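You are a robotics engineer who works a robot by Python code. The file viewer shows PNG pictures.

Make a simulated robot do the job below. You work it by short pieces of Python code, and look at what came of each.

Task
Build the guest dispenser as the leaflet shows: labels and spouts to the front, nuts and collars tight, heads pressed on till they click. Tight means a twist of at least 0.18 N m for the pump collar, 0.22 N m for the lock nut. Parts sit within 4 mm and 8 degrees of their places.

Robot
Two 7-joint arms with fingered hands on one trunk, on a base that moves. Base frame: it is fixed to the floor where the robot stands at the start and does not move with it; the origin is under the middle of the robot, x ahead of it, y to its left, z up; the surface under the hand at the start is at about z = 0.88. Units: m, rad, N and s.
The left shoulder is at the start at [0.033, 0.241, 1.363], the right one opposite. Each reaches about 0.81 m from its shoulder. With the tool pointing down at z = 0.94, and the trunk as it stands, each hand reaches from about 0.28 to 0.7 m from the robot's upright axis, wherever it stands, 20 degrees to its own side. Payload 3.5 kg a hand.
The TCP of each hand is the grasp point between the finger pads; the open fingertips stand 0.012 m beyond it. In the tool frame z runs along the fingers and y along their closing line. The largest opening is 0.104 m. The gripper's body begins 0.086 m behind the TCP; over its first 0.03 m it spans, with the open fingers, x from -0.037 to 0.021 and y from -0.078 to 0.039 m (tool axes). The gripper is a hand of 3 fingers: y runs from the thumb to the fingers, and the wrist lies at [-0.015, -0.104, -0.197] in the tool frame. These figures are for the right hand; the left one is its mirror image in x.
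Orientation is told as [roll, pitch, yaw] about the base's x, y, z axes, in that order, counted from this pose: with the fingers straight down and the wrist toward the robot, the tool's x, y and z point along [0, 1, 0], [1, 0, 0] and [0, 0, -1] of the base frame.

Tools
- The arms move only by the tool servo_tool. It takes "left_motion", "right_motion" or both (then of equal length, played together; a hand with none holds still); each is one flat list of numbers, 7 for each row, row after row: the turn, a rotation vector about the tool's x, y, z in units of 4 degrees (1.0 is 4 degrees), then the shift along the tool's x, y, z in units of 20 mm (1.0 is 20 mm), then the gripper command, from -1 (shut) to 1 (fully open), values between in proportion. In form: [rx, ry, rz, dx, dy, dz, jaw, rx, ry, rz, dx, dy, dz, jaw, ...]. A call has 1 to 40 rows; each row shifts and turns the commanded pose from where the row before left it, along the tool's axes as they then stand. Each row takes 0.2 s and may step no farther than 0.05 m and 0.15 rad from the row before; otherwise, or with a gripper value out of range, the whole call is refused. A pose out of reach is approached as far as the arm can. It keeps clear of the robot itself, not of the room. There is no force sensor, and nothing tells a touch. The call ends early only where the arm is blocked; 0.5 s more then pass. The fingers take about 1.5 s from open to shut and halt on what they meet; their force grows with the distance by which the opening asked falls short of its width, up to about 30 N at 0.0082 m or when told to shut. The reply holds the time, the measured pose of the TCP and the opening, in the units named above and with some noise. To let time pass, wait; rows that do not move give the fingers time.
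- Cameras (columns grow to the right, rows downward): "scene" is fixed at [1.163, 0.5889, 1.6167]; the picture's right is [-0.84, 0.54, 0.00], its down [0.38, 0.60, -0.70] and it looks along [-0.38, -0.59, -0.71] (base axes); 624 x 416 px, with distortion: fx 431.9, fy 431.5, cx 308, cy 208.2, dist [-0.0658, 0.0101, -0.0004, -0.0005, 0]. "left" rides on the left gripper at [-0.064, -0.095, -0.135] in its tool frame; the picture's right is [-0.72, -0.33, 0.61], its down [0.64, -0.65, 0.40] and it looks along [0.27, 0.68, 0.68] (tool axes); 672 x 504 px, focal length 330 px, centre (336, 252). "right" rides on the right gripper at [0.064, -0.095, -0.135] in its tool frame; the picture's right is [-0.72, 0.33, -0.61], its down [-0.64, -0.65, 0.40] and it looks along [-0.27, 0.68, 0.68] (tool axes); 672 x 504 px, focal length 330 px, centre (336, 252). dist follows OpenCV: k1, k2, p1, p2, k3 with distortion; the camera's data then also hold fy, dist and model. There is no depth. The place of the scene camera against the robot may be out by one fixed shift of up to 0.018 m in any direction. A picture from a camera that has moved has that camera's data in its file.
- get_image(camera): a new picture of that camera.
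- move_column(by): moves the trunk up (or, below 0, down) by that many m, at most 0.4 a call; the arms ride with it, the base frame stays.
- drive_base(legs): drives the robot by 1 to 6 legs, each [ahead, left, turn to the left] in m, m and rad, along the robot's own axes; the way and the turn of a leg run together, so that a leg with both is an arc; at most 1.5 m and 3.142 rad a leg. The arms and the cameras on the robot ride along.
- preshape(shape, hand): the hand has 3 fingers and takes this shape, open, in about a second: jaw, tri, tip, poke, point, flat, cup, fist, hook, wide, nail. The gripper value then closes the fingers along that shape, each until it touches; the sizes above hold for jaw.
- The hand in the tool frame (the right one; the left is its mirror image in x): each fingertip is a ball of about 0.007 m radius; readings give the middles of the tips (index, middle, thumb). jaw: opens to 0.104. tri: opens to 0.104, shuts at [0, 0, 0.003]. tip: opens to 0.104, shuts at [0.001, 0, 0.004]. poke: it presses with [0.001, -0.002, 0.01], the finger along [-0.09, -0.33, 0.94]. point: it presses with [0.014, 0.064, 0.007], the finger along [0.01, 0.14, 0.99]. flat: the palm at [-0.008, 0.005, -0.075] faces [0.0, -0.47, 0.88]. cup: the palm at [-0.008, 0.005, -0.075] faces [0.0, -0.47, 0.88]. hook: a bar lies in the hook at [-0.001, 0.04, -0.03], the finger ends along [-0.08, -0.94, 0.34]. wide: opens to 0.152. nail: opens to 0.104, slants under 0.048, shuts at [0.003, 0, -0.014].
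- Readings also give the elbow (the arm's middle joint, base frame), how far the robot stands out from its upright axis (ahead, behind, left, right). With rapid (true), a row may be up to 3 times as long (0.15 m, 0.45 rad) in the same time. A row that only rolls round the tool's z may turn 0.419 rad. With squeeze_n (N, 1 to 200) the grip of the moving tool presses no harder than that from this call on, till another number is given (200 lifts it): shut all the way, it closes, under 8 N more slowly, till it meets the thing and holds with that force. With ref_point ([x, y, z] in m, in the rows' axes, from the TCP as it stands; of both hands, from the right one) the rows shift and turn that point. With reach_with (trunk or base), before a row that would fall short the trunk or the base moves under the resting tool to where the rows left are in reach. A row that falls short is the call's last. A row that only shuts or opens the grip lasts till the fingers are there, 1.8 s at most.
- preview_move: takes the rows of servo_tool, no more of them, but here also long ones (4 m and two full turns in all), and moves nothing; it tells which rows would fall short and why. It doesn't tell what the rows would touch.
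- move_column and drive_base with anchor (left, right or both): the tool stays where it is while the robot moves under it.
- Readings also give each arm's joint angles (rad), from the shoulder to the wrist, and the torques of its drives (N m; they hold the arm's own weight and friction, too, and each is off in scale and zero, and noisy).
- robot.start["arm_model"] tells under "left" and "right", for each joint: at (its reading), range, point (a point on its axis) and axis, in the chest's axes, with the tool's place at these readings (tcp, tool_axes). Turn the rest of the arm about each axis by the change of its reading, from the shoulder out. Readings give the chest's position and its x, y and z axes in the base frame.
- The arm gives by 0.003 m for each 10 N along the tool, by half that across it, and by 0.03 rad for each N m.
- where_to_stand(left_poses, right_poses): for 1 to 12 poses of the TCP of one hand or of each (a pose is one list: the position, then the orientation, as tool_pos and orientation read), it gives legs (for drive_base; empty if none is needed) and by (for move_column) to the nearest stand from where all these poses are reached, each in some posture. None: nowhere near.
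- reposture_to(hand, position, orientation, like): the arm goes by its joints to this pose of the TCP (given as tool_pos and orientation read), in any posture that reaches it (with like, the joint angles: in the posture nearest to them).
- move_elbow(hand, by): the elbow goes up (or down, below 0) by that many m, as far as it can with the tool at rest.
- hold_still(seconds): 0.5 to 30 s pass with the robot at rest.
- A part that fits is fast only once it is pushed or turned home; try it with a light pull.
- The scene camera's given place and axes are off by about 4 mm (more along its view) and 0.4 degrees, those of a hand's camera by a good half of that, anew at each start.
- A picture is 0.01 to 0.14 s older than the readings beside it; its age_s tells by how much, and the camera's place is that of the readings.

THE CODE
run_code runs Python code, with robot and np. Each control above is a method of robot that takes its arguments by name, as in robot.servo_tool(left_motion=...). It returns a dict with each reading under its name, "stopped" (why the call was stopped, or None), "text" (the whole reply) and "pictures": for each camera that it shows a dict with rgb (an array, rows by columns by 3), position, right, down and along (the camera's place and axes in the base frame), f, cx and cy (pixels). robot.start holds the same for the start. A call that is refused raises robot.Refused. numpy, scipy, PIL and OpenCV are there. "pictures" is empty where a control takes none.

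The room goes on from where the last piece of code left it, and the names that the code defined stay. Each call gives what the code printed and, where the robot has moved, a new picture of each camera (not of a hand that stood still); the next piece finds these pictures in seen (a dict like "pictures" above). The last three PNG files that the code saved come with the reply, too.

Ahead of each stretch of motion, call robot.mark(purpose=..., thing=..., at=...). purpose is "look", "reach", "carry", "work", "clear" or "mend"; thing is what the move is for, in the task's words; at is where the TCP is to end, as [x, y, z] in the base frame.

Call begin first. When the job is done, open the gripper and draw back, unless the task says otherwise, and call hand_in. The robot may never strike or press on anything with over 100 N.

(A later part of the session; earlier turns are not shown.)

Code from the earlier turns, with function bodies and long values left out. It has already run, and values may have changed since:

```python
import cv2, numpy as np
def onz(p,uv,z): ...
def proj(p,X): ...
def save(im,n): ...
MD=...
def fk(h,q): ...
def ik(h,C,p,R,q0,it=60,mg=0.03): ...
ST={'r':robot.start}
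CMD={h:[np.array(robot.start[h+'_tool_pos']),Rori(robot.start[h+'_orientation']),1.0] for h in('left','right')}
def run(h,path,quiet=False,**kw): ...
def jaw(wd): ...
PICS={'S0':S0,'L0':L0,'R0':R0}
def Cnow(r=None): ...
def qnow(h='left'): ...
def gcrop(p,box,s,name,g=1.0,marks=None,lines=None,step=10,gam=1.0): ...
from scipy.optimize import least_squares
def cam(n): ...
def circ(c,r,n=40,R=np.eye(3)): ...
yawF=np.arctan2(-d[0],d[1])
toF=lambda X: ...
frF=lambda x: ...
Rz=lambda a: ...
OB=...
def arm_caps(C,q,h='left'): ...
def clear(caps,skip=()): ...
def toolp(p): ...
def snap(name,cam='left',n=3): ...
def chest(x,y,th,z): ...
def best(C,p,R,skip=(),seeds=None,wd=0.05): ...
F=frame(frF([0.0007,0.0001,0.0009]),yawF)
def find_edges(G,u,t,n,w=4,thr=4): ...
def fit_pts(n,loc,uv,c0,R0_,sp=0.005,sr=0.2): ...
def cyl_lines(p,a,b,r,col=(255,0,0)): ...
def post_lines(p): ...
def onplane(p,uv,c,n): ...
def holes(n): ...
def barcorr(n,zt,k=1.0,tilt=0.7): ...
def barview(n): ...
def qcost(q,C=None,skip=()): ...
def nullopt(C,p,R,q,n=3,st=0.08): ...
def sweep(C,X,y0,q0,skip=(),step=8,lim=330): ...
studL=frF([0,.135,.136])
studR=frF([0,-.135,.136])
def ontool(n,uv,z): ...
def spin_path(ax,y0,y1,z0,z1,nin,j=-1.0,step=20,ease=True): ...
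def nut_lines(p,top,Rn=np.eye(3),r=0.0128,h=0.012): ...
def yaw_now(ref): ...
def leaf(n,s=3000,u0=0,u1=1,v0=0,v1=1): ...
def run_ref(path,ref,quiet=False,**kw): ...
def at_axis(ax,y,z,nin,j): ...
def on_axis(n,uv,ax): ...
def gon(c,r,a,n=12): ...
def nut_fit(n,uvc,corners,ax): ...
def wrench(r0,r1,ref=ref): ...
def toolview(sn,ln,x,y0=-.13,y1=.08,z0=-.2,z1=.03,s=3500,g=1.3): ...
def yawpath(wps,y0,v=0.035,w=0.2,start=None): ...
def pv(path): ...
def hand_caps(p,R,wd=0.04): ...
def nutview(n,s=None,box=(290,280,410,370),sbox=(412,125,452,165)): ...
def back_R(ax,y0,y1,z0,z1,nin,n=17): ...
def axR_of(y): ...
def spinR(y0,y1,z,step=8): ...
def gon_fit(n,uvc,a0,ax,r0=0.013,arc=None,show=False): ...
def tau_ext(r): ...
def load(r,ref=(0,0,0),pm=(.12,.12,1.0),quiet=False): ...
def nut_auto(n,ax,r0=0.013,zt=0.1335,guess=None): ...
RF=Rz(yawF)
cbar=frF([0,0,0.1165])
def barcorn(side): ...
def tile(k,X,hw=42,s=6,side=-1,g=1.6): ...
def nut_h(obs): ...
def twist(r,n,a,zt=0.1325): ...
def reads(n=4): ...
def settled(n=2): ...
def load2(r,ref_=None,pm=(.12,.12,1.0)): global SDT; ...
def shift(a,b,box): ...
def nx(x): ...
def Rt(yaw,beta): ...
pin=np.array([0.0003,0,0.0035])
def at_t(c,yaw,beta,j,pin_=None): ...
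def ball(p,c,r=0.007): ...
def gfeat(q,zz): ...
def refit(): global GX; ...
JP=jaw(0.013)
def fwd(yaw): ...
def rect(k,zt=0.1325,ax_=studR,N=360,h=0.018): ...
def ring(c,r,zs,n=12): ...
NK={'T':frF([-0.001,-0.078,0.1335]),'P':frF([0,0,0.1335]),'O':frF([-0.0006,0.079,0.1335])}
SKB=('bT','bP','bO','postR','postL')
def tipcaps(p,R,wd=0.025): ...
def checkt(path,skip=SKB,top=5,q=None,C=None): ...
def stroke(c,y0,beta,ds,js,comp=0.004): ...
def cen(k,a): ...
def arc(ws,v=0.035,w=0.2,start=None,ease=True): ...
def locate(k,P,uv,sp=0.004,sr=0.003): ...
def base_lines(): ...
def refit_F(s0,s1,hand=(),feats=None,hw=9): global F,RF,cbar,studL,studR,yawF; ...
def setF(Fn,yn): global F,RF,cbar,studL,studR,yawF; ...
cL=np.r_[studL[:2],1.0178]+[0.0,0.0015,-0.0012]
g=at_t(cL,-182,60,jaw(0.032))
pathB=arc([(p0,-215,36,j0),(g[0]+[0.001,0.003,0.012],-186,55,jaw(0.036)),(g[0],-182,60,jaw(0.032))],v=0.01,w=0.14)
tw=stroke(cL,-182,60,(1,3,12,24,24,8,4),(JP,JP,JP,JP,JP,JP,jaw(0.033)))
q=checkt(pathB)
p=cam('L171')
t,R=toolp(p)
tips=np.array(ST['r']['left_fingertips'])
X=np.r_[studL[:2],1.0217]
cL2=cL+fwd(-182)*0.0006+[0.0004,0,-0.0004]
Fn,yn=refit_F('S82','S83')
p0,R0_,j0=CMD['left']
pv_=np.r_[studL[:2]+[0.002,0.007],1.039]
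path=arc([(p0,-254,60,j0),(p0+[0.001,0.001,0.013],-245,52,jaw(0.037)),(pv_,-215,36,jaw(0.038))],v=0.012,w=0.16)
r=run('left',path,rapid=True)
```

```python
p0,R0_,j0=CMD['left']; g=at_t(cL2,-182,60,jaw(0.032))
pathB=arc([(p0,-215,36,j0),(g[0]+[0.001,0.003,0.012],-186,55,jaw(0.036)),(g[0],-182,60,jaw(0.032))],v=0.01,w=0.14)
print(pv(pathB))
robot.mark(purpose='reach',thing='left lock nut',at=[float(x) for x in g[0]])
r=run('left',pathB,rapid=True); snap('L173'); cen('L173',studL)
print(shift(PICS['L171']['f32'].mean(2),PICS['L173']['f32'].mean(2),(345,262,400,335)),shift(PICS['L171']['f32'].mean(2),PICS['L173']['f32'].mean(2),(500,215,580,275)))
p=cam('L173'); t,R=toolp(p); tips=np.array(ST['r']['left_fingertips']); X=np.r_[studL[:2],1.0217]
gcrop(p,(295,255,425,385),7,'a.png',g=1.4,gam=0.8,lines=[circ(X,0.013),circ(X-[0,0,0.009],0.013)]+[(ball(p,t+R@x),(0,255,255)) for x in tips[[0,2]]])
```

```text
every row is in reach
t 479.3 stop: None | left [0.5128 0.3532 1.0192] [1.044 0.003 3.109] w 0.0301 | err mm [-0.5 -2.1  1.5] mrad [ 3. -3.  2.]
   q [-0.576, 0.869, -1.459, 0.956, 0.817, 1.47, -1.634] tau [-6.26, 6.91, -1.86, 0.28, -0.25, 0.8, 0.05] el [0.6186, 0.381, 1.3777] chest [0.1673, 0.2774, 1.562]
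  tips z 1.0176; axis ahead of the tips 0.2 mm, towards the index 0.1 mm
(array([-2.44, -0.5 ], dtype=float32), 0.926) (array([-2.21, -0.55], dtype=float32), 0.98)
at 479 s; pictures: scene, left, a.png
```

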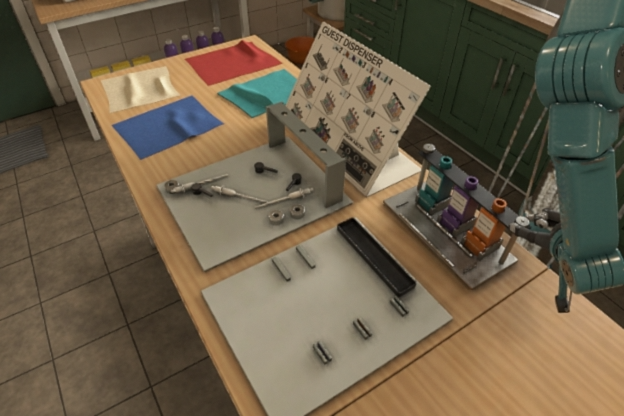

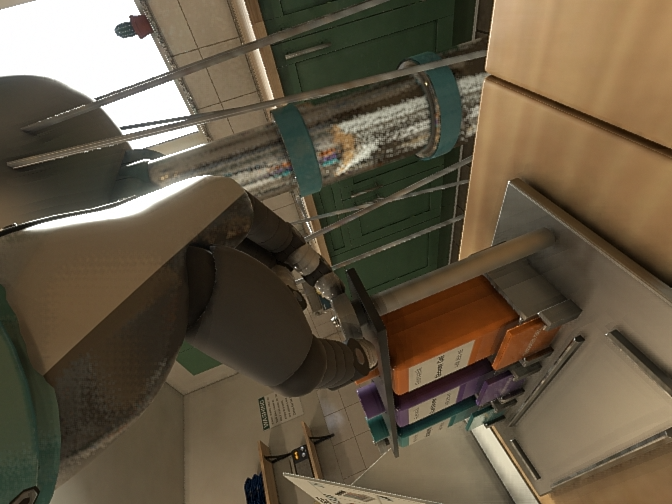

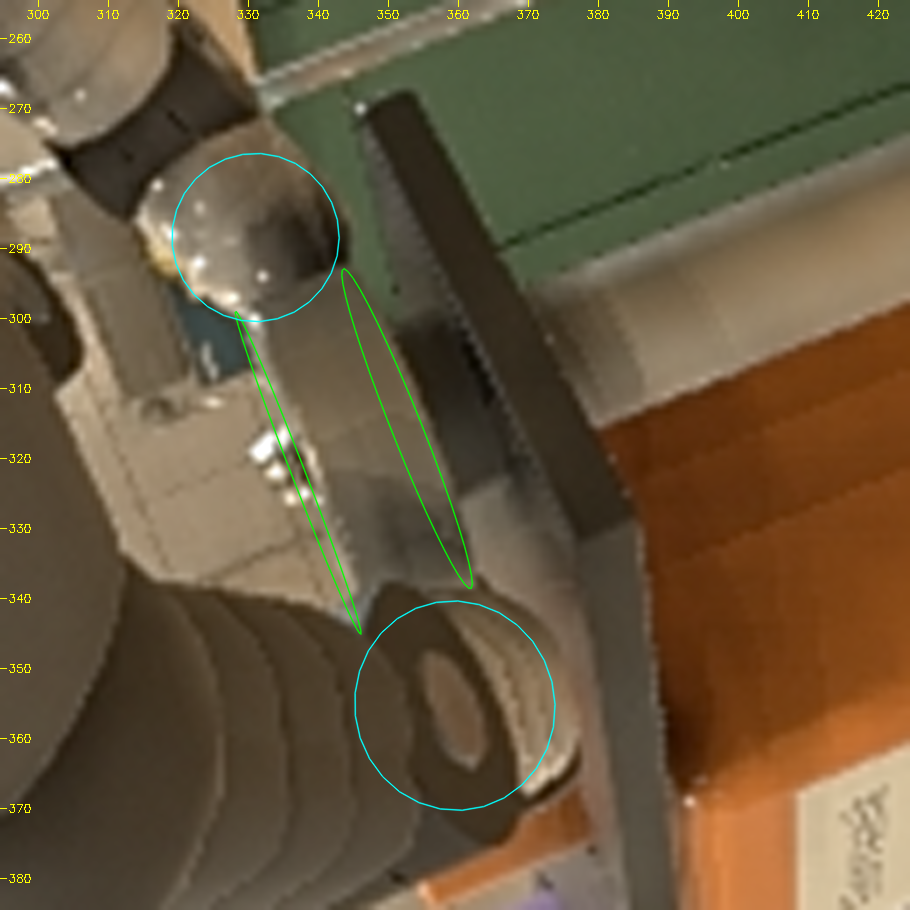

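```python
path=[at_t(cL2,-182,60,jaw(0.026))]+stroke(cL2,-182,60,(1,3,14,25,25,8),(JP,JP,JP,JP,JP,jaw(0.033)))+[at_t(cL2,-258,60,jaw(0.034))]
p0=path[-1][0]; up=arc([(p0,-258,60,jaw(0.034)),(p0+[0.001,0.001,0.013],-247,52,jaw(0.037)),(pv_,-215,36,jaw(0.038))],v=0.012,w=0.16)
print(pv(path+up))
robot.mark(purpose='work',thing='left lock nut',at=[float(x) for x in path[-1][0]])
r=run('left',path,rapid=True,squeeze_n=30); print(r['left_fingertips']); cen(None,studL)
robot.mark(purpose='clear',thing='left lock nut',at=[float(x) for x in pv_])
r=run('left',up,rapid=True); ST['r']=robot.hold_still(seconds=0.5); snap('L174'); save(np.hstack([rect(k,ax_=studL) for k in('L169','L172','L174')]),'a.png')
snap('S84','scene',8); Fn,yn=refit_F('S82','S84')
```

```text
every row is in reach
t 482.0 stop: None | left [0.5161 0.3523 1.0189] [1.042 0.    1.788] w 0.0348 | err mm [-0.2 -0.5  1.2] mrad [ 1. -5.  8.]
   q [0.162, 1.129, -1.894, 1.152, -0.325, 1.091, -1.365] tau [-0.73, 9.25, -0.96, -0.05, -0.06, 1.01, 0.08] el [0.6692, 0.2507, 1.406] chest [0.1674, 0.2777, 1.5617]
[[0.0004, 0.0234, 0.0036], [0.0071, -0.0048, -0.0495], [-0.0001, -0.025, 0.0039]]
  tips z 1.0171; axis ahead of the tips 0.2 mm, towards the index 0.4 mm
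t 484.4 stop: None | left [0.5116 0.3571 1.0401] [0.627 0.002 2.533] w 0.037 | err mm [-3.2 -1.1  1.1] mrad [-0. -2.  2.]
   q [-0.182, 1.349, -1.737, 1.588, 0.433, 0.709, -1.436] tau [-2.67, 9.32, -1.87, 1.17, -0.15, 0.6, 0.05] el [0.6997, 0.2879, 1.4698] chest [0.1672, 0.2776, 1.5617]
L169 angle 22.7 score 0.24 uv [364.3 317.9] in tool [-0.0031  0.0046  0.0217]
L172 angle 1.1 score 0.26 uv [369.8 321.5] in tool [-0.0058 -0.0005  0.0201]
L174 angle 0.7 score 0.28 uv [374.3 321.1] in tool [-0.0097 -0.0042  0.0167]
7 move mm [2.  1.8] deg -1.06 hand off [0. 0. 0.] res [-0.3  0.3  0.4 -0.2  0.4  0.2  0.9 -0.  -0.5 -0.3 -1.  -1.1  0.1  0.8  0.   0.   0. ]
at 485 s; pictures: scene, left, a.png
```

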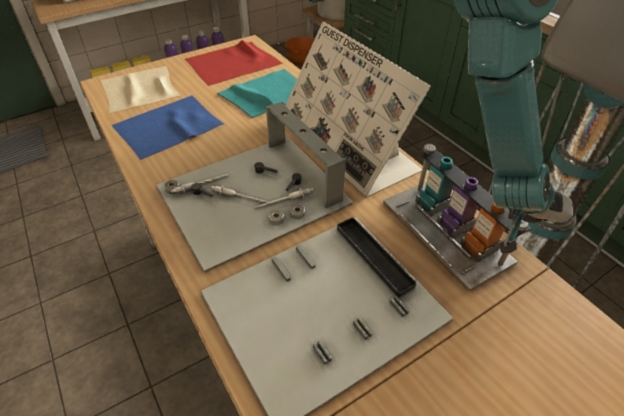

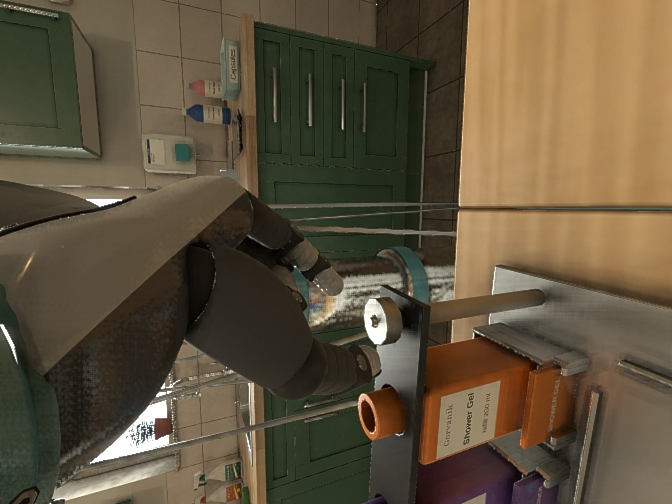

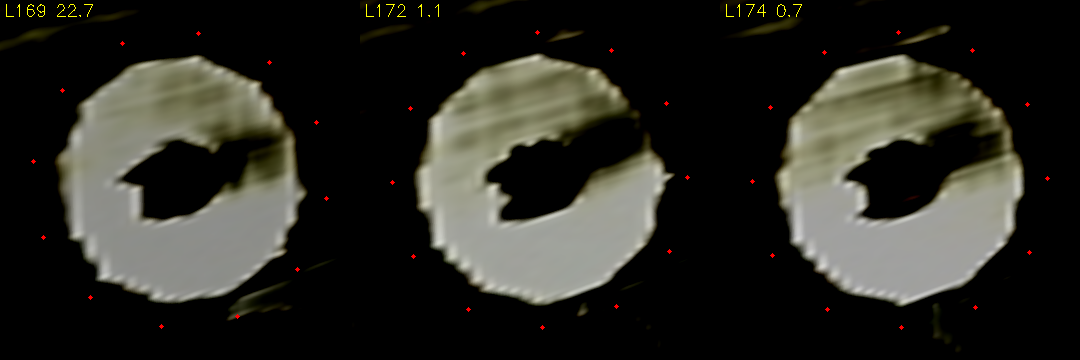

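```python
setF(Fn,yn)
for k in ['L25','L26','L35','L36','L38','L43','L44','L46']+['L%d'%i for i in range(55,66)]+['L95','L96','L98']:
    if k in PICS:
        p=cam(k); print(k,np.round(p['position'],3),[np.round(proj(p,np.array(x))).astype(int).tolist() for x in([0.745,-0.06,0.897],[0.93,-0.19,0.897],[1.0,-0.24,0.897])])
save(np.array(PICS['L95']['rgb']),'a.png')
gcrop(cam('S84'),(150,130,350,260),7,'b.png',g=1.3,gam=0.8)
```

```text
[0.5078 0.2181 0.8887] -0.06930465019014269 [0.4985 0.0835 1.0247] [0.5172 0.3528 1.0247]
L25 [0.74  0.116 1.2  ] [[615, 162], [411, 141], [371, 136]]
L26 [0.847 0.045 1.162] [[842, 111], [441, 174], [380, 183]]
L35 [ 0.812 -0.057  1.31 ] [[750, 462], [481, 304], [429, 272]]
L36 [ 0.813 -0.057  1.182] [[824, 471], [442, 264], [384, 232]]
L38 [ 0.813 -0.055  1.281] [[762, 460], [474, 294], [420, 263]]
L43 [ 0.682 -0.115  1.231] [[505, 455], [403, 253], [381, 208]]
L44 [ 0.75  -0.279  1.181] [[472, 847], [354, 402], [334, 324]]
L46 [ 0.751 -0.281  1.34 ] [[535, 697], [425, 415], [401, 353]]
L55 [0.872 0.321 1.059] [[345, 45], [221, 143], [189, 169]]
L56 [0.873 0.318 1.019] [[326, 8], [200, 122], [168, 150]]
L57 [0.873 0.319 1.017] [[324, 7], [197, 121], [165, 150]]
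L58 [0.873 0.319 1.035] [[335, 22], [209, 129], [177, 156]]
L59 [0.873 0.319 1.035] [[335, 22], [209, 129], [177, 156]]
L60 [0.854 0.395 1.047] [[390, -48], [263, 47], [232, 69]]
L61 [0.853 0.395 1.032] [[382, -61], [255, 39], [225, 63]]
L62 [0.855 0.394 1.064] [[398, -33], [272, 56], [241, 77]]
L63 [0.851 0.396 1.041] [[381, -48], [256, 48], [226, 71]]
L64 [0.849 0.396 1.072] [[393, -20], [270, 65], [239, 85]]
L65 [0.849 0.396 1.31 ] [[466, 123], [356, 157], [326, 166]]
L95 [0.835 0.121 1.298] [[750, 239], [512, 165], [463, 149]]
L96 [0.837 0.12  1.071] [[909, -19], [451, 14], [390, 18]]
L98 [0.832 0.123 1.224] [[773, 195], [496, 131], [443, 119]]
at 485 s; pictures: a.png, b.png
```

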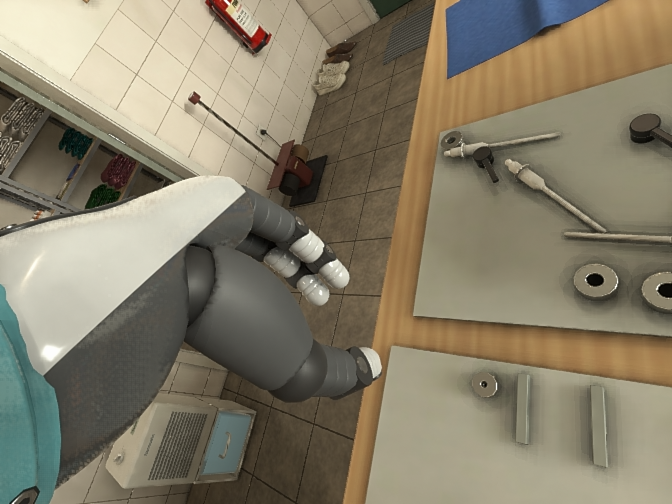

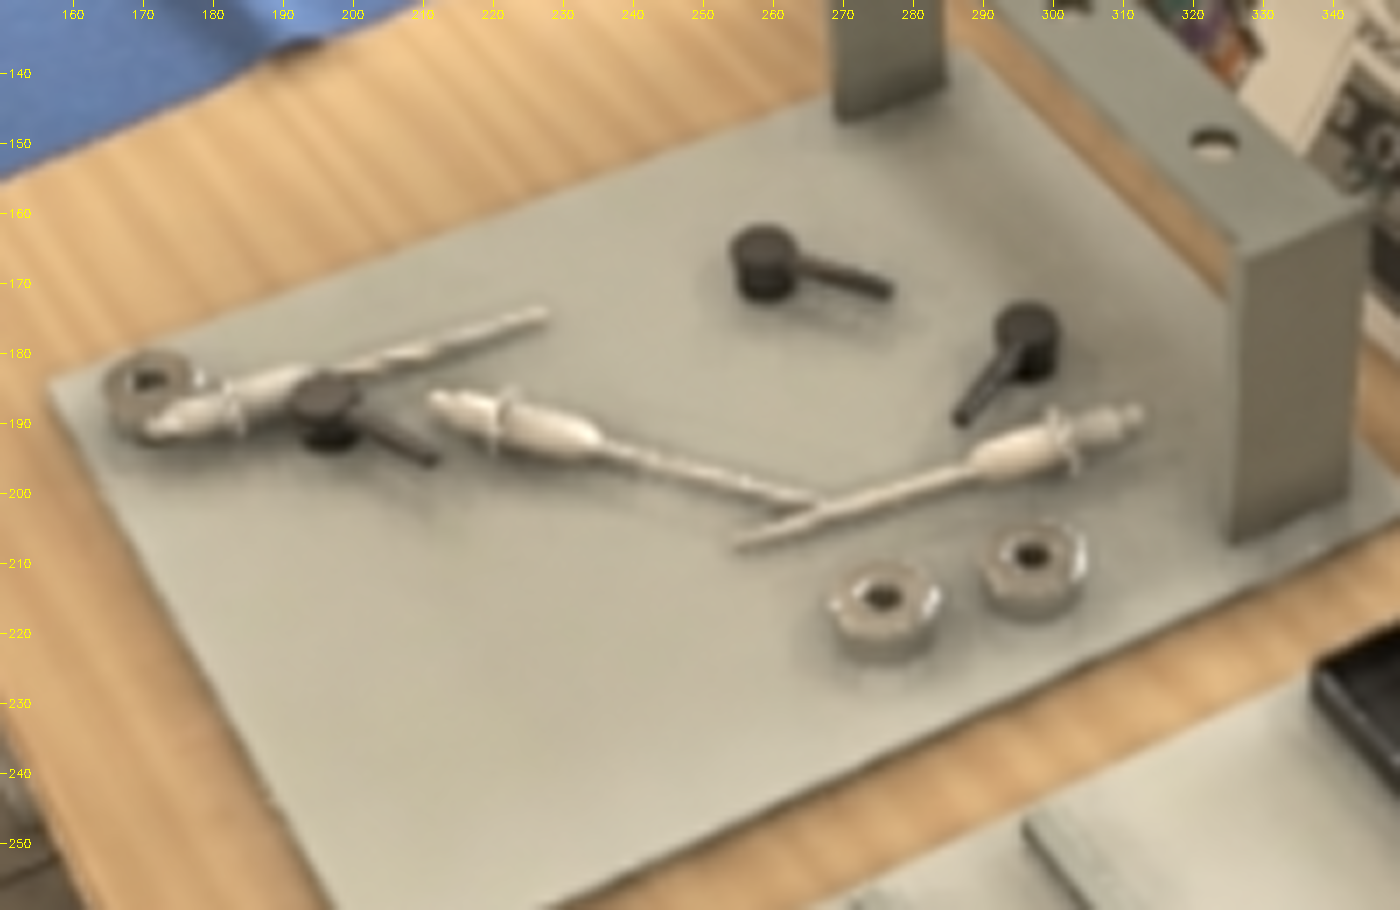

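```python
gcrop(cam('L36'),(350,190,672,420),4,'a.png',g=1.2,gam=0.9)
gcrop(cam('L43'),(350,170,600,504),4,'b.png',g=1.2,gam=0.9)
gcrop(cam('L26'),(350,90,672,300),4,'c.png',g=1.2,gam=0.9)
```

```text
at 485 s; pictures: a.png, b.png, c.png
```

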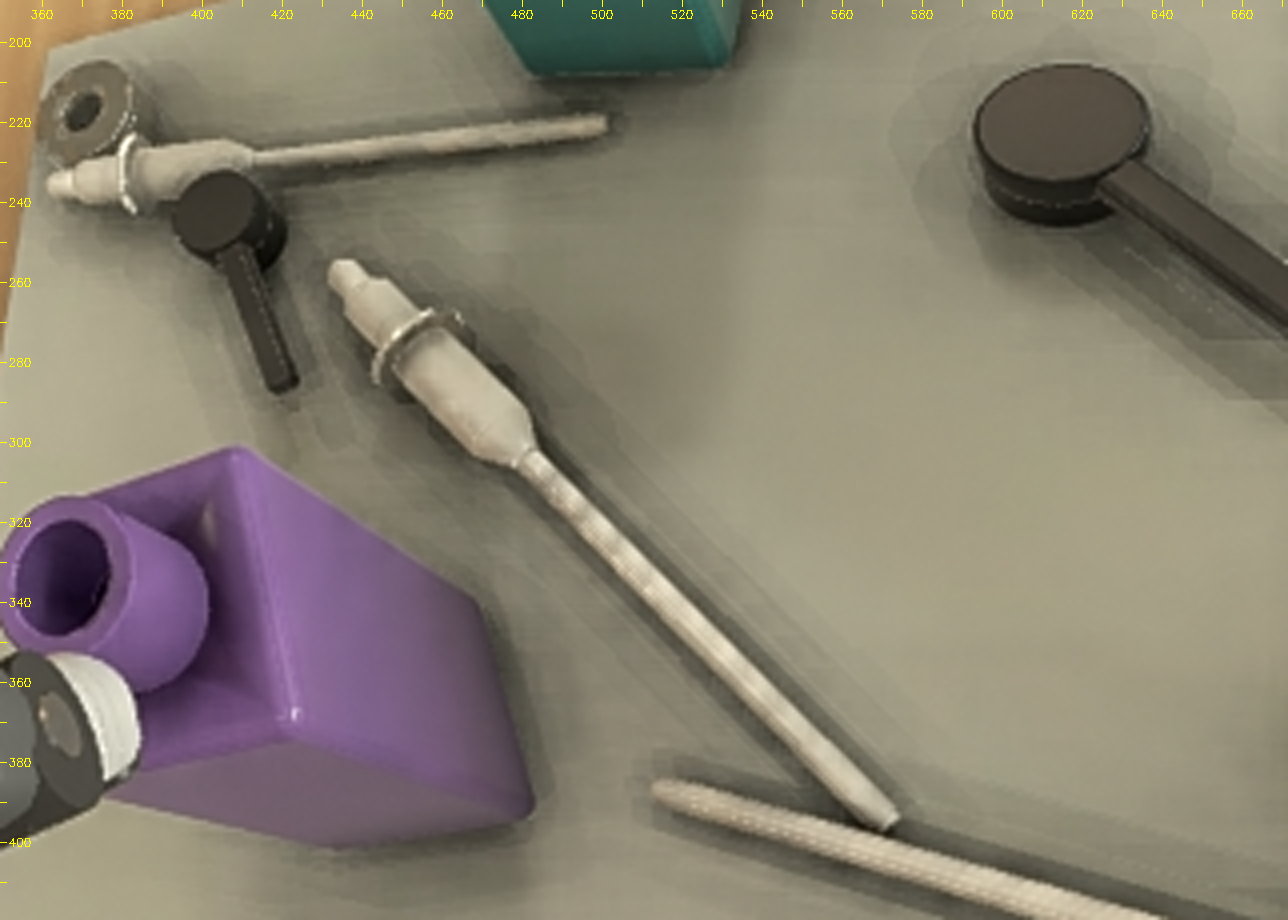

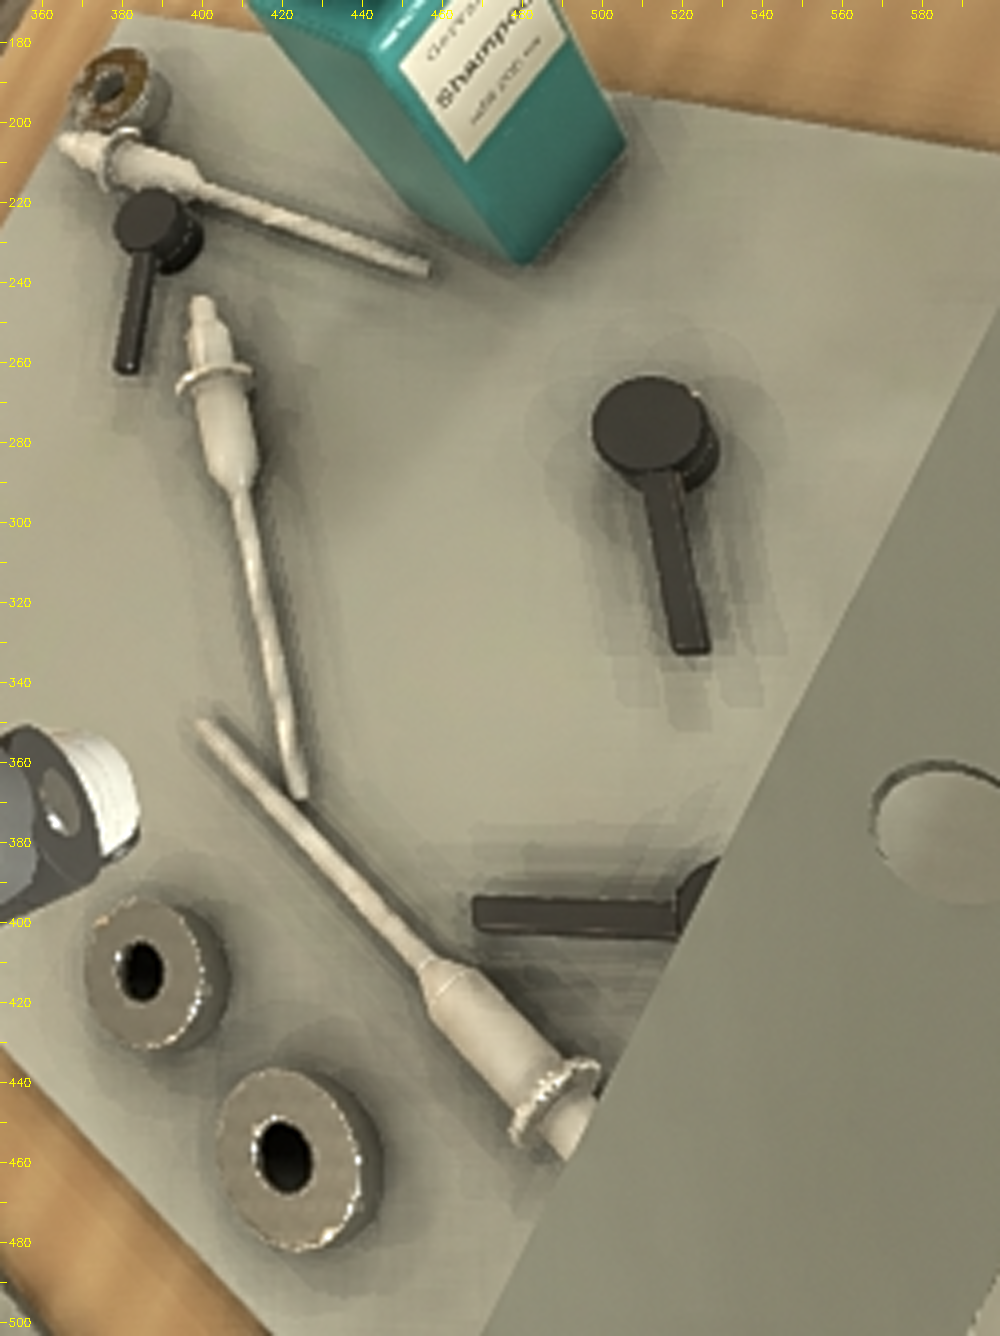

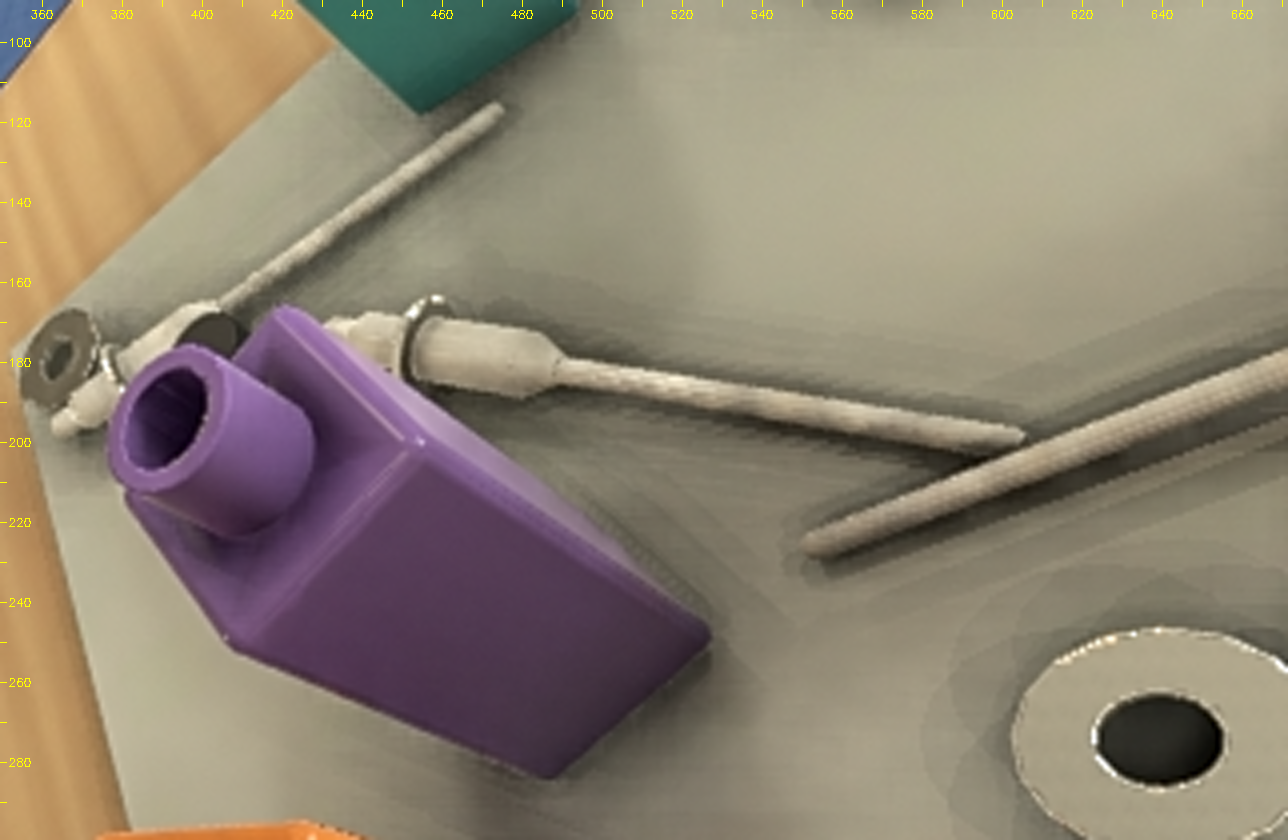

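```python
PO={'P2top':{'L36':(434.5,256.5),'L43':(400,244.5),'S84':(211,186.3)},'P2fl':{'L36':(455,276.5),'L43':(403,264),'L26':(455.5,176),'S84':(221.3,188.7)},
'P2j':{'L36':(480.7,304.3),'L43':(409.3,291.5),'L26':(490,182),'S84':(235.3,193)},'P2tip':{'L36':(572.3,395.5),'L43':(424.5,368.5),'L26':(605,198.7)},
'P3top':{'L36':(362,235.7),'L43':(364.5,205),'L26':(364,196.5),'S84':(171,190.5)},'P3fl':{'L36':(381.7,233.2),'L43':(380,209.5),'S84':(182.7,188.3)},'P3tip':{'L36':(501,220.5),'L43':(456.5,236.7),'L26':(474.5,116.5),'S84':(227,174.3)},
'P1tip':{'L36':(513.5,386.5),'L43':(399.7,350),'L26':(551,226),'S84':(254.7,207.6)},'P1j':{'L43':(458.7,413),'S84':(288.5,196.5)},'P1fl':{'L43':(488.5,445),'S84':(301,192.7)},
'c1':{'L43':(421,458.5),'S84':(297,208.7)},'c2':{'L43':(385.3,412.3),'L26':(639.3,274.3),'S84':(275.7,214.8)},'c3':{'L36':(370.2,217.3),'L43':(376.3,191.7),'L26':(363.8,178.5),'S84':(171,183.7)},
'h3':{'L36':(404,242.3),'L43':(386.3,225),'S84':(196,186.3)},'h3s':{'L36':(420,284.5),'L43':(381,261),'S84':(211.5,195)},'h2':{'L36':(614.7,220.3),'L43':(512,276),'S84':(258.6,165.2)},'h2s':{'L43':(522.3,331.5),'S84':(276.5,171)},'h1s':{'L43':(468,397.5),'S84':(286.7,188.8)}}
def tri2(o):
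    ps=[(cam(k),np.array(u,float)) for k,u in o.items()]; x0=onz(*ps[0],0.9)
    s=least_squares(lambda X:np.concatenate([(proj(p,X)-u)*np.linalg.norm(X-p['position'])/p['f']*1e3 for p,u in ps]),x0,x_scale=.001); return s.x,np.round(s.fun,1)
PT={}
for k,o in PO.items(): PT[k],res=tri2(o); print(k,np.round(PT[k],4),res)
for n in '123':
    f_,t_=PT['P'+n+'fl'],PT['P'+n+'tip']; print(n,'flange-tip',np.linalg.norm(f_-t_),'dir',np.degrees(np.arctan2(*(t_-f_)[1::-1])), [np.linalg.norm(PT[k]-f_) for k in('P'+n+'top','P'+n+'j') if k in PT])
print(onz(cam('S84'),(296.3,176.3),PT['h2'][2]),onz(cam('S84'),(312.3,188.6),0.901))
```

```text
P2top [ 0.936  -0.1972  0.9025] [-0.6 -0.8 -0.   0.2  0.7  0.5]
P2fl [ 0.9175 -0.1749  0.901 ] [-1.7 -0.9  0.8  1.3 -1.2 -1.3  1.5  1.4]
P2j [ 0.895  -0.1478  0.8973] [ 0.4 -0.1  0.1  1.3 -1.1 -1.  -0.4  0.6]
P2tip [ 0.8394 -0.0825  0.892 ] [ 0.2  0.1  0.4  1.  -1.  -0.2]
P3top [ 1.0258 -0.2365  0.9033] [-0.1  0.3  0.8  0.1 -1.5 -0.3  0.6  0.6]
P3fl [ 0.9985 -0.2358  0.8998] [ 1.8  0.5 -0.7  0.9 -1.7 -1.2]
P3tip [ 0.8777 -0.2305  0.89  ] [-0.7 -0.6  0.6  0.8 -1.2 -0.4  1.2  0.8]
P1tip [ 0.8757 -0.0848  0.8898] [ 0.2  0.3  0.4  0.6 -0.3 -0.1 -0.7 -0.2]
P1j [ 0.7906 -0.0665  0.8965] [-0.1 -0.2  0.3  0.1]
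P1fl [ 0.7584 -0.0593  0.8984] [-0.2 -0.5  0.8  0.1]
c1 [ 0.7995 -0.0141  0.9034] [ 0.1  0.2 -0.3 -0. ]
c2 [ 0.8505 -0.0243  0.9025] [ 0.1  0.9 -0.8 -0.4  0.4  0.2]
c3 [ 1.0171 -0.2601  0.9041] [-0.4 -0.4  0.5  0.3 -0.7  0.   0.5  0.4]
h3 [ 0.9684 -0.2159  0.9056] [-0.4  0.4  0.5  0.1 -0.1 -0.3]
h3s [ 0.9487 -0.1681  0.9036] [-0.1  0.1  0.3  0.7 -0.6 -0.5]
h2 [ 0.7989 -0.2029  0.9052] [-0.1  0.3  0.1 -0.2  0.2 -0.2]
h2s [ 0.7711 -0.158   0.904 ] [-0.1 -0.2  0.2  0.1]
h1s [ 0.7858 -0.0836  0.9066] [ 0.1  0.3 -0.4 -0.1]
1 flange-tip 0.12027916141254709 dir -12.275976874735209 [np.float64(0.03296079930304017)]
2 flange-tip 0.12143742755683919 dir 130.21983977820773 [np.float64(0.028968073118389302), np.float64(0.0354758533306491)]
3 flange-tip 0.12141068043710435 dir 177.49017131071625 [np.float64(0.0275093305659662)]
[ 0.7403 -0.1115  0.9052] [ 0.7293 -0.0547  0.901 ]
at 485 s; pictures: none, as the robot has not moved
```

```python
import time
print(ST['r']['time_s'],CMD['left'][0],F[0],yawF)
PU={}
for n in '123':
    f_,t_=PT['P'+n+'fl'].copy(),PT['P'+n+'tip'].copy(); f_[2]=0.8983; t_[2]=0.8902; d_=(t_-f_)/np.linalg.norm(t_-f_); PU[n]=(f_,d_,np.degrees(np.arctan2(d_[1],d_[0])))
PT['h1']=np.array([0.7403,-0.1115,0.9052])
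SEEDS=[np.array(x) for x in([0.1,0.7,0,1.5,0.2,-1.0,0.5],[0.3,1.1,-0.6,1.2,0.8,-0.8,-1.0],[-0.3,0.5,-0.3,2.1,-0.4,-1.3,1.8],[0.8,1.25,-2.0,1.7,-0.2,0.2,0.8],[-0.6,0.9,-1.3,1.0,0.8,1.4,-1.6],[0.5,0.8,-2.4,2.0,-2.8,1.6,0.8],[-0.8,0.9,-1.,2.0,2.5,1.5,-0.3])]
t0=time.time()
for n in '123':
    f_,d_,a_=PU[n]; g=f_+d_*0.010
    for case,yaw,sg in(('A',a_-90,1),('B',a_+90,-1)):
        for b0 in(-20,0,20,35):
            R=Rt(yaw,sg*b0); p=g-R@pin; cl=clear(tipcaps(p,R,0.024),SKB)[0]
            if cl[0]<0.003: print(n,case,b0,'hand',cl); continue
            res=[]
            for y in(-0.25,-0.1,0.03,0.15):
                for th in(-1.55,-1.2):
                    for zt in(1.27,1.36):
                        Cz=chest(0.167,y,th,zt); w=p+R@[0.015,-0.104,-0.197]; sh=Cz[0]+Cz[1]@[0.018,0.241,0]
                        if np.linalg.norm(w-sh)>0.575: continue
                        b=best(Cz,p,R,skip=SKB,seeds=SEEDS[:4])
                        if b: res.append((b[0],y,th,zt))
            print(n,case,b0,cl[0],sorted(res)[::-1][:4],'max y',max([x[1] for x in res if x[0]>0.15],default=None))
print(time.time()-t0)
```

```text
484.9 [0.5148 0.3582 1.039 ] [0.5078 0.2181 0.8887] -0.06930465019014269
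1 A -20 0.041 [(0.58, 0.15, -1.2, 1.27), (0.58, 0.15, -1.55, 1.36), (0.58, 0.03, -1.2, 1.27), (0.58, -0.1, -1.2, 1.36)] max y 0.15
1 A 0 0.016 [(0.22, 0.15, -1.2, 1.36), (0.22, 0.15, -1.2, 1.27), (0.22, 0.15, -1.55, 1.36), (0.22, 0.15, -1.55, 1.27)] max y 0.15
1 A 20 hand (-0.024, 'body', 'legL')
1 A 35 hand (-0.041, 'body', 'beam')
1 B -20 0.019 [(0.19, 0.15, -1.2, 1.27), (0.19, 0.15, -1.55, 1.36), (0.19, 0.15, -1.55, 1.27), (0.19, 0.03, -1.2, 1.36)] max y 0.15
1 B 0 hand (-0.021, 'body', 'beam')
1 B 20 hand (-0.039, 'body', 'beam')
1 B 35 hand (-0.025, 'body', 'beam')
2 A -20 0.04 [(0.18, -0.1, -1.55, 1.36), (0.18, -0.1, -1.55, 1.27), (0.18, -0.25, -1.2, 1.36), (0.18, -0.25, -1.55, 1.36)] max y 0.15
2 A 0 0.082 [(0.48, -0.1, -1.55, 1.36), (0.45, -0.25, -1.2, 1.36), (0.43, 0.03, -1.55, 1.36), (0.41, -0.1, -1.2, 1.27)] max y 0.03
2 A 20 0.116 [(0.66, -0.25, -1.2, 1.36), (0.5, -0.1, -1.55, 1.36), (0.46, -0.25, -1.2, 1.27), (0.42, -0.25, -1.55, 1.27)] max y 0.03
2 A 35 0.138 [(0.47, -0.25, -1.55, 1.27), (0.42, -0.1, -1.55, 1.27), (0.38, -0.25, -1.2, 1.27), (0.33, -0.25, -1.55, 1.36)] max y -0.1
2 B -20 0.125 [] max y None
2 B 0 0.144 [] max y None
2 B 20 0.163 [] max y None
2 B 35 0.166 [] max y None
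3 A -20 0.154 [(0.34, -0.25, -1.55, 1.36), (0.18, -0.25, -1.55, 1.27), (0.1, -0.1, -1.55, 1.27), (0.05, -0.25, -1.2, 1.27)] max y -0.25
3 A 0 0.206 [] max y None
3 A 20 0.251 [] max y None
3 A 35 0.26 [] max y None
3 B -20 0.129 [(0.47, -0.1, -1.55, 1.27), (0.4, -0.25, -1.2, 1.27), (0.37, -0.1, -1.2, 1.27), (0.3, 0.03, -1.55, 1.27)] max y 0.03
3 B 0 0.176 [] max y None
3 B 20 0.23 [] max y None
3 B 35 0.256 [] max y None
4.101913690567017
at 485 s; pictures: none, as the robot has not moved
```

```python
def feas(Cz,p,R,seeds=SEEDS):
    w=p+R@[0.015,-0.104,-0.197]; sh=Cz[0]+Cz[1]@[0.018,0.241,0]
    if np.linalg.norm(w-sh)>0.575: return None
    return best(Cz,p,R,skip=SKB,seeds=seeds)
def body_clear(y,p,R):
    # hand and wrist against the robot's column
    return min(np.hypot(*(x[:2]-[0.167,y]))-r_ for c in tipcaps(p,R) for x,r_ in((c[1],c[3]),(c[2],c[3])))
t0=time.time()
for y,th,zt in((0.03,-1.2,1.36),(0.03,-1.55,1.36),(-0.1,-1.2,1.36),(0.15,-1.2,1.36),(0.15,-1.2,1.46),(-0.1,-0.7,1.36)):
  Cz=chest(0.167,y,th,zt); print('stand',y,th,zt)
  for nk in 'TO':
    for b1,b2 in((-95,-75),(-60,-55),(95,75)):
        out=[]
        for yaw in range(-180,180,20):
            ms=[]
            for zz,bb in((1.145,b1),(1.031,b2)):
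                R=Rt(yaw,bb); p=np.r_[NK[nk][:2],zz]-R@pin
                if clear(tipcaps(p,R,0.024),SKB+('n'+nk,))[0][0]<0.003 or body_clear(y,p,R)<0.12: ms=None; break
                b=feas(Cz,p,R)
                if not b: ms=None; break
                ms.append(b[0])
            if ms and min(ms)>0.15: out.append((yaw,min(ms)))
        print('  ',nk,b1,out)
print(time.time()-t0)
```

```text
stand 0.03 -1.2 1.36
   T -95 [(-80, 0.22)]
   T -60 [(-160, 0.28), (-140, 0.23), (-120, 0.23), (-100, 0.24), (-80, 0.25), (-60, 0.28)]
   T 95 [(-180, 0.2), (100, 0.2), (120, 0.34), (140, 0.35), (160, 0.33)]
   O -95 [(-140, 0.28)]
   O -60 [(-160, 0.32), (-140, 0.21), (-120, 0.16), (-100, 0.29)]
   O 95 [(60, 0.36), (80, 0.37), (100, 0.45), (120, 0.36), (140, 0.2)]
stand 0.03 -1.55 1.36
   T -95 [(-120, 0.18), (-100, 0.16)]
   T -60 [(-160, 0.22), (-120, 0.19)]
   T 95 [(60, 0.22), (100, 0.34), (120, 0.47), (140, 0.32)]
   O -95 [(-120, 0.24)]
   O -60 []
   O 95 [(60, 0.42), (80, 0.62), (100, 0.5), (120, 0.29)]
stand -0.1 -1.2 1.36
   T -95 []
   T -60 [(-160, 0.26), (-140, 0.23), (-120, 0.19), (-100, 0.27)]
   T 95 [(60, 0.22), (100, 0.34), (120, 0.39), (140, 0.27)]
   O -95 [(-140, 0.22)]
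   O -60 [(-180, 0.27), (-160, 0.43)]
   O 95 [(60, 0.5), (80, 0.68), (100, 0.6), (120, 0.34)]
stand 0.15 -1.2 1.36
   T -95 [(-120, 0.24), (-100, 0.26), (-80, 0.47), (-60, 0.31)]
   T -60 [(-160, 0.35), (-140, 0.22), (-120, 0.38), (-100, 0.3), (-80, 0.27)]
   T 95 [(-180, 0.29), (120, 0.31), (140, 0.45), (160, 0.51)]
   O -95 [(-140, 0.24)]
   O -60 [(-160, 0.29), (-140, 0.21), (-120, 0.26), (-100, 0.25), (-80, 0.28), (-60, 0.2)]
   O 95 [(80, 0.16), (100, 0.24), (120, 0.31), (140, 0.29), (160, 0.23)]
stand 0.15 -1.2 1.46
   T -95 [(-120, 0.25), (-100, 0.5), (-80, 0.57), (-60, 0.31)]
   T -60 [(-160, 0.43), (-140, 0.52), (-120, 0.41), (-100, 0.26), (-80, 0.5), (-60, 0.39), (-40, 0.28)]
   T 95 [(-180, 0.29), (-120, 0.4), (-100, 0.28), (100, 0.19), (120, 0.25), (140, 0.44), (160, 0.56)]
   O -95 [(-140, 0.27), (-120, 0.17), (-100, 0.23), (-80, 0.19), (-20, 0.16)]
   O -60 [(-180, 0.41), (-160, 0.53), (-140, 0.26), (-120, 0.24), (-100, 0.3), (-80, 0.43), (-60, 0.41), (-40, 0.24), (160, 0.26)]
   O 95 [(-180, 0.17), (100, 0.17), (120, 0.24), (140, 0.27), (160, 0.23)]
stand -0.1 -0.7 1.36
   T -95 [(-60, 0.26)]
   T -60 [(-120, 0.28), (-100, 0.22), (-80, 0.29), (-60, 0.37), (-40, 0.31), (-20, 0.33), (0, 0.26)]
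   T 95 [(-180, 0.18)]
   O -95 [(20, 0.16)]
   O -60 [(-180, 0.3), (-160, 0.38), (-140, 0.41), (-120, 0.25), (-60, 0.19), (-40, 0.21), (-20, 0.17)]
   O 95 []
128.593022108078
at 485 s; pictures: none, as the robot has not moved
```

```python
def simpath(Cz,poses,q0,skip=SKB,label=''):
    q=q0; mg=9; cl=(9,); dq=0
    for i,(p,R,j) in enumerate(poses):
        q1,ok=ik('left',Cz,p,R,q,40)
        if not ok: return 'fail %d/%d '%(i,len(poses))+str(np.round(q1,2))
        if i: dq=max(dq,abs(q1-q).max())
        q=q1; m=np.minimum(q-MD['left']['rg'][:,0],MD['left']['rg'][:,1]-q); m[3]=min(q[3]-0.3,2.55-q[3]); mg=min(mg,m.min())
        cl=min(cl,clear(tipcaps(p,R,0.024)+arm_caps(Cz,q),skip)[0]+(i,))
    return 'margin %.2f step %.2f'%(mg,dq),cl,np.round(q,2)
f_,d_,a_=PU['1']; g1=f_+d_*0.011; yaw1=a_-90
def ins(nk,yaw,b1,b2,z1=1.145,z2=1.031): return [(np.r_[NK[nk][:2],z1]-Rt(yaw,b1)@pin,yaw,b1,-1),(np.r_[NK[nk][:2],z2]-Rt(yaw,b2)@pin,yaw,b2,-1)]
for zt in(1.34,1.39,1.43):
    Cz=chest(0.1671,0.2763,-1.554,zt); R=Rt(yaw1,0); p=np.r_[g1[:2],0.9003]; b=feas(Cz,p,R); print(zt,b)
    if not b: continue
    for yw in(-120,-100,-80):
        ws=[(p,yaw1,0,-1),(p+[0.01,0.01,0.10],yaw1,0,-1),(np.array([0.72,0.17,1.12]),(yaw1+yw)/2,-45,-1)]+ins('O',yw,-88,-80)
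        print('  ',yw,simpath(Cz,arc(ws,v=0.04,w=0.14),b[1],skip=SKB+('nO',)))
```

```text
1.34 (0.23, array([-0.01,  1.42, -0.65,  1.22,  2.53, -0.45, -1.28]), (0.029, 'wrist', 'legL'))
   -120 fail 19/21 [ 1.32  2.   -2.54  1.74  2.83 -1.48 -1.32]
   -100 fail 20/21 [ 1.8   2.54 -2.54  1.61  2.56 -1.64 -0.97]
   -80 fail 13/21 [ 1.56  2.54 -2.15  1.64  2.83 -1.59 -0.81]
1.39 (0.23, array([-0.02,  1.13, -0.36,  1.  ,  2.11, -0.6 , -1.2 ]), (0.029, 'wrist', 'legL'))
   -120 fail 14/21 [-1.12  0.66  0.86  1.62  2.4  -1.98 -0.62]
   -100 ('margin 0.03 step 0.53', (0.013, 'palm', 'beam', 0), array([-0.92,  0.32,  0.8 ,  1.41,  2.13, -1.94, -0.77]))
   -80 ('margin 0.03 step 0.54', (0.013, 'palm', 'beam', 0), array([-0.94,  0.12,  0.94,  1.41,  2.19, -1.86, -0.72]))
1.43 (0.23, array([ 0.12,  0.97, -0.35,  0.75,  2.04, -0.69, -1.36]), (0.029, 'wrist', 'legL'))
   -120 ('margin 0.03 step 0.49', (0.011, 'midt', 'bar', 20), array([-0.83,  0.63,  0.38,  1.25,  2.13, -1.88, -0.99]))
   -100 ('margin 0.03 step 0.51', (0.013, 'palm', 'beam', 0), array([-0.88,  0.42,  0.62,  1.22,  2.16, -1.87, -0.93]))
   -80 ('margin 0.03 step 0.52', (0.013, 'palm', 'beam', 0), array([-0.91,  0.21,  0.8 ,  1.23,  2.21, -1.81, -0.87]))
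at 485 s; pictures: none, as the robot has not moved
```

```python
RG=MD['left']['rg']
def margins(q): m=np.minimum(q-RG[:,0],RG[:,1]-q); m[3]=min(q[3]-0.05,2.4-q[3]); return m
def nullopt(Cz,p,R,q,maxd=0.25,n=3):
    for i in range(n):
        t,Rt_,P,A=fk('left',q); J=np.r_[np.cross(A,t-P).T,A.T]; nv=np.linalg.svd(J)[2][-1]; nv=nv/abs(nv).max()
        c=lambda q:(1/np.maximum(margins(q),0.02)**2).sum()+0.3/max(abs(q[5]),0.15)
        ss=np.linspace(-1,1,7)*maxd/n; s=ss[np.argmin([c(q+s*nv) for s in ss])]
        if s==0: break
        q1,ok=ik('left',Cz,p,R,q+s*nv,15)
        if not ok: break
        q=q1
    return q
def simpath(Cz,poses,q0,skip=SKB,caps=tipcaps,ret=False):
    q=q0; mg=(9,); cl=(9,); dq=0
    for i,(p,R,j) in enumerate(poses):
        C_=Cz[i] if isinstance(Cz,list) else Cz
        q1,ok=ik('left',C_,p,R,q,30)
        if not ok: return ('fail %d/%d'%(i,len(poses)),np.round(q1,2))
        q1=nullopt(C_,p,R,q1)
        if i: dq=max(dq,abs(q1-q).max())
        q=q1; m=margins(q); mg=min(mg,(round(float(m.min()),2),int(m.argmin())+1,i))
        cl=min(cl,clear(caps(p,R,max(0.024,(j+1)*.052))+arm_caps(C_,q),skip)[0]+(i,))
    return mg,'step %.2f'%dq,cl,np.round(q,2)
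def postures(Cz,p,R):
    out=[]
    for s in SEEDS:
        q,ok=ik('left',Cz,p,R,s,40)
        if not ok: continue
        for alt in(q,np.r_[q[:4],q[4]-np.pi*np.sign(q[4]),-q[5],q[6]-np.pi*np.sign(q[6])]):
            q1,ok=ik('left',Cz,p,R,alt,20)
            if not ok: continue
            q1=nullopt(Cz,p,R,q1,maxd=3,n=20)
            if not any(abs(q1-o).max()<0.5 for o in out): out.append(q1)
    return out
t0=time.time()
for zt in(1.40,1.44):
    Cz=chest(0.1671,0.2763,-1.554,zt); R=Rt(yaw1,0); p=np.r_[g1[:2],0.9003]
    for q0 in postures(Cz,p,R):
      print(zt,np.round(q0,2),round(margins(q0).min(),2),clear(arm_caps(Cz,q0),SKB)[0])
      for yw in(-120,-90,-60):
        ws=[(p,yaw1,0,-1),(p+[0.01,0.01,0.10],yaw1,0,-1),(np.array([0.72,0.17,1.12]),(yaw1+yw)/2,-45,-1)]+ins('O',yw,-85,-75)
        print('  ',yw,simpath(Cz,arc(ws,v=0.04,w=0.14),q0,skip=SKB+('nO',)))
print(time.time()-t0)
```

```text
1.4 [-0.03  0.88  0.12  0.95  1.59 -0.84 -1.14] 0.9 (0.029, 'wrist', 'legL')
   -120 ('fail 15/21', array([-1.12,  0.57,  0.81,  1.7 ,  2.36, -1.98, -0.6 ]))
   -90 ((0.07, 1, 16), 'step 0.15', (0.013, 'palm', 'beam', 0), array([-0.98,  0.24,  0.84,  1.44,  2.15, -1.82, -0.82]))
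   -60 ((0.17, 6, 16), 'step 0.17', (0.013, 'palm', 'beam', 0), array([-0.91, -0.13,  1.14,  1.5 ,  2.14, -1.73, -0.69]))
1.4 [ 0.36  1.25 -1.11  0.95 -0.36  0.48  1.59] 0.9 (0.029, 'wrist', 'legL')
   -120 ((0.38, 6, 12), 'step 0.21', (0.013, 'palm', 'beam', 0), array([-0.14,  1.49, -1.51,  1.48,  0.14,  1.38,  1.31]))
   -90 ((0.28, 6, 15), 'step 0.19', (0.013, 'palm', 'beam', 0), array([-0.43,  1.39, -1.53,  1.44,  0.66,  1.57,  1.05]))
   -60 ((0.05, 6, 14), 'step 1.08', (0.013, 'palm', 'beam', 0), array([-0.78,  1.22, -1.32,  1.5 ,  1.01,  1.75,  0.95]))
1.4 [ 1.06  1.22 -2.23  0.95 -2.58 -0.5  -2.08] 0.28 (0.029, 'wrist', 'legL')
   -120 ('fail 1/21', array([ 1.51,  1.38, -2.54,  1.16, -2.83, -0.45, -1.9 ]))
   -90 ('fail 1/21', array([ 1.51,  1.38, -2.54,  1.16, -2.83, -0.45, -1.9 ]))
   -60 ('fail 1/21', array([ 1.51,  1.38, -2.54,  1.16, -2.83, -0.45, -1.9 ]))
1.44 [ 0.15  0.77  0.15  0.66  1.52 -0.88 -1.37] 0.61 (0.029, 'wrist', 'legL')
   -120 ((0.06, 1, 15), 'step 0.19', (0.013, 'palm', 'beam', 0), array([-0.91,  0.73,  0.27,  1.3 ,  2.24, -1.71, -1.1 ]))
   -90 ((0.1, 1, 17), 'step 0.19', (0.013, 'palm', 'beam', 0), array([-0.93,  0.31,  0.72,  1.27,  2.16, -1.77, -0.94]))
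   -60 ((0.2, 1, 15), 'step 0.19', (0.013, 'palm', 'beam', 0), array([-0.89, -0.06,  1.04,  1.33,  2.14, -1.7 , -0.81]))
1.44 [ 0.38  1.06 -1.08  0.66 -0.38  0.58  1.49] 0.61 (0.029, 'wrist', 'legL')
   -120 ((0.39, 6, 12), 'step 0.21', (0.013, 'palm', 'beam', 0), array([-0.17,  1.34, -1.44,  1.3 ,  0.1 ,  1.41,  1.36]))
   -90 ((0.29, 6, 15), 'step 0.19', (0.013, 'palm', 'beam', 0), array([-0.47,  1.26, -1.41,  1.27,  0.62,  1.56,  1.14]))
   -60 ((0.09, 6, 15), 'step 0.27', (0.013, 'palm', 'beam', 0), array([-0.75,  1.1 , -1.25,  1.33,  0.99,  1.69,  1.05]))
1.44 [ 0.84  1.04 -2.19  0.66 -2.45 -0.62 -2.08] 0.38 (0.029, 'wrist', 'legL')
   -120 ('fail 3/21', array([ 1.51,  1.42, -2.54,  1.15, -2.83, -0.5 , -1.91]))
   -90 ('fail 3/21', array([ 1.51,  1.42, -2.54,  1.16, -2.83, -0.5 , -1.91]))
   -60 ('fail 3/21', array([ 1.51,  1.43, -2.54,  1.16, -2.83, -0.49, -1.91]))
3.856508255004883
at 485 s; pictures: none, as the robot has not moved
```

```python
p0,R0_,j0=CMD['left']; hov=np.r_[g1[:2]+[0.015,0.004],1.125]; C=Cnow()
ws=[(p0,-215,36,j0),(p0+[0.02,0,0.05],-205,28,j0),(np.array([0.66,0.17,1.135]),-150,5,jaw(0.03)),(hov,yaw1,0,jaw(0.03))]
path=arc(ws,v=0.04,w=0.145); print(len(path),pv(path)); print(simpath(C,path,qnow()))
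for q in postures(C,hov,Rt(yaw1,0)): print(np.round(q,2),margins(q).min())
qh=min(postures(C,hov,Rt(yaw1,0)),key=lambda q:abs(q-[0.38,1.06,-1.08,0.66,-0.38,0.58,1.49]).max()); q0=qnow()
for s in np.linspace(0,1,9):
    q=q0+(qh-q0)*s; t,R,P,A=fk('left',q); t=C[0]+C[1]@t; R=C[1]@R; print(np.round(t,3),np.round(R[:,2],2),clear(tipcaps(t,R,0.038)+arm_caps(C,q),SKB)[0])
```

```text
17 every row is in reach
((0.5, 4, 4), 'step 0.29', (0.053, 'idx2', 'bar', 0), array([ 0.41,  1.4 , -1.12,  1.09, -0.48,  0.5 ,  1.77]))
[-0.13  0.99  0.19  1.09  1.58 -0.91 -0.99] 1.0185691175316434
[ 0.4   1.4  -1.11  1.09 -0.49  0.5   1.77] 1.040980573710708
[0.512 0.358 1.041] [-0.33 -0.48 -0.81] (0.037, 'idx2', 'bar')
[0.543 0.311 1.018] [-0.23 -0.41 -0.88] (0.012, 'idx2', 'bar')
[0.577 0.261 1.004] [-0.12 -0.33 -0.94] (0.009, 'idx2', 'bar')
[0.612 0.208 1.   ] [-0.01 -0.24 -0.97] (0.039, 'idx', 'bar')
[0.648 0.154 1.005] [ 0.07 -0.15 -0.99] (0.073, 'idx', 'bar')
[0.683 0.099 1.021] [ 0.12 -0.06 -0.99] (0.074, 'idx2', 'beam')
[0.718 0.045 1.046] [ 0.13  0.   -0.99] (0.031, 'idx2', 'beam')
[ 0.751 -0.008  1.081] [ 0.08  0.03 -1.  ] (0.063, 'idx2', 'beam')
[ 0.784 -0.058  1.125] [ 0. -0. -1.] (0.118, 'idx2', 'beam')
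at 485 s; pictures: scene
```

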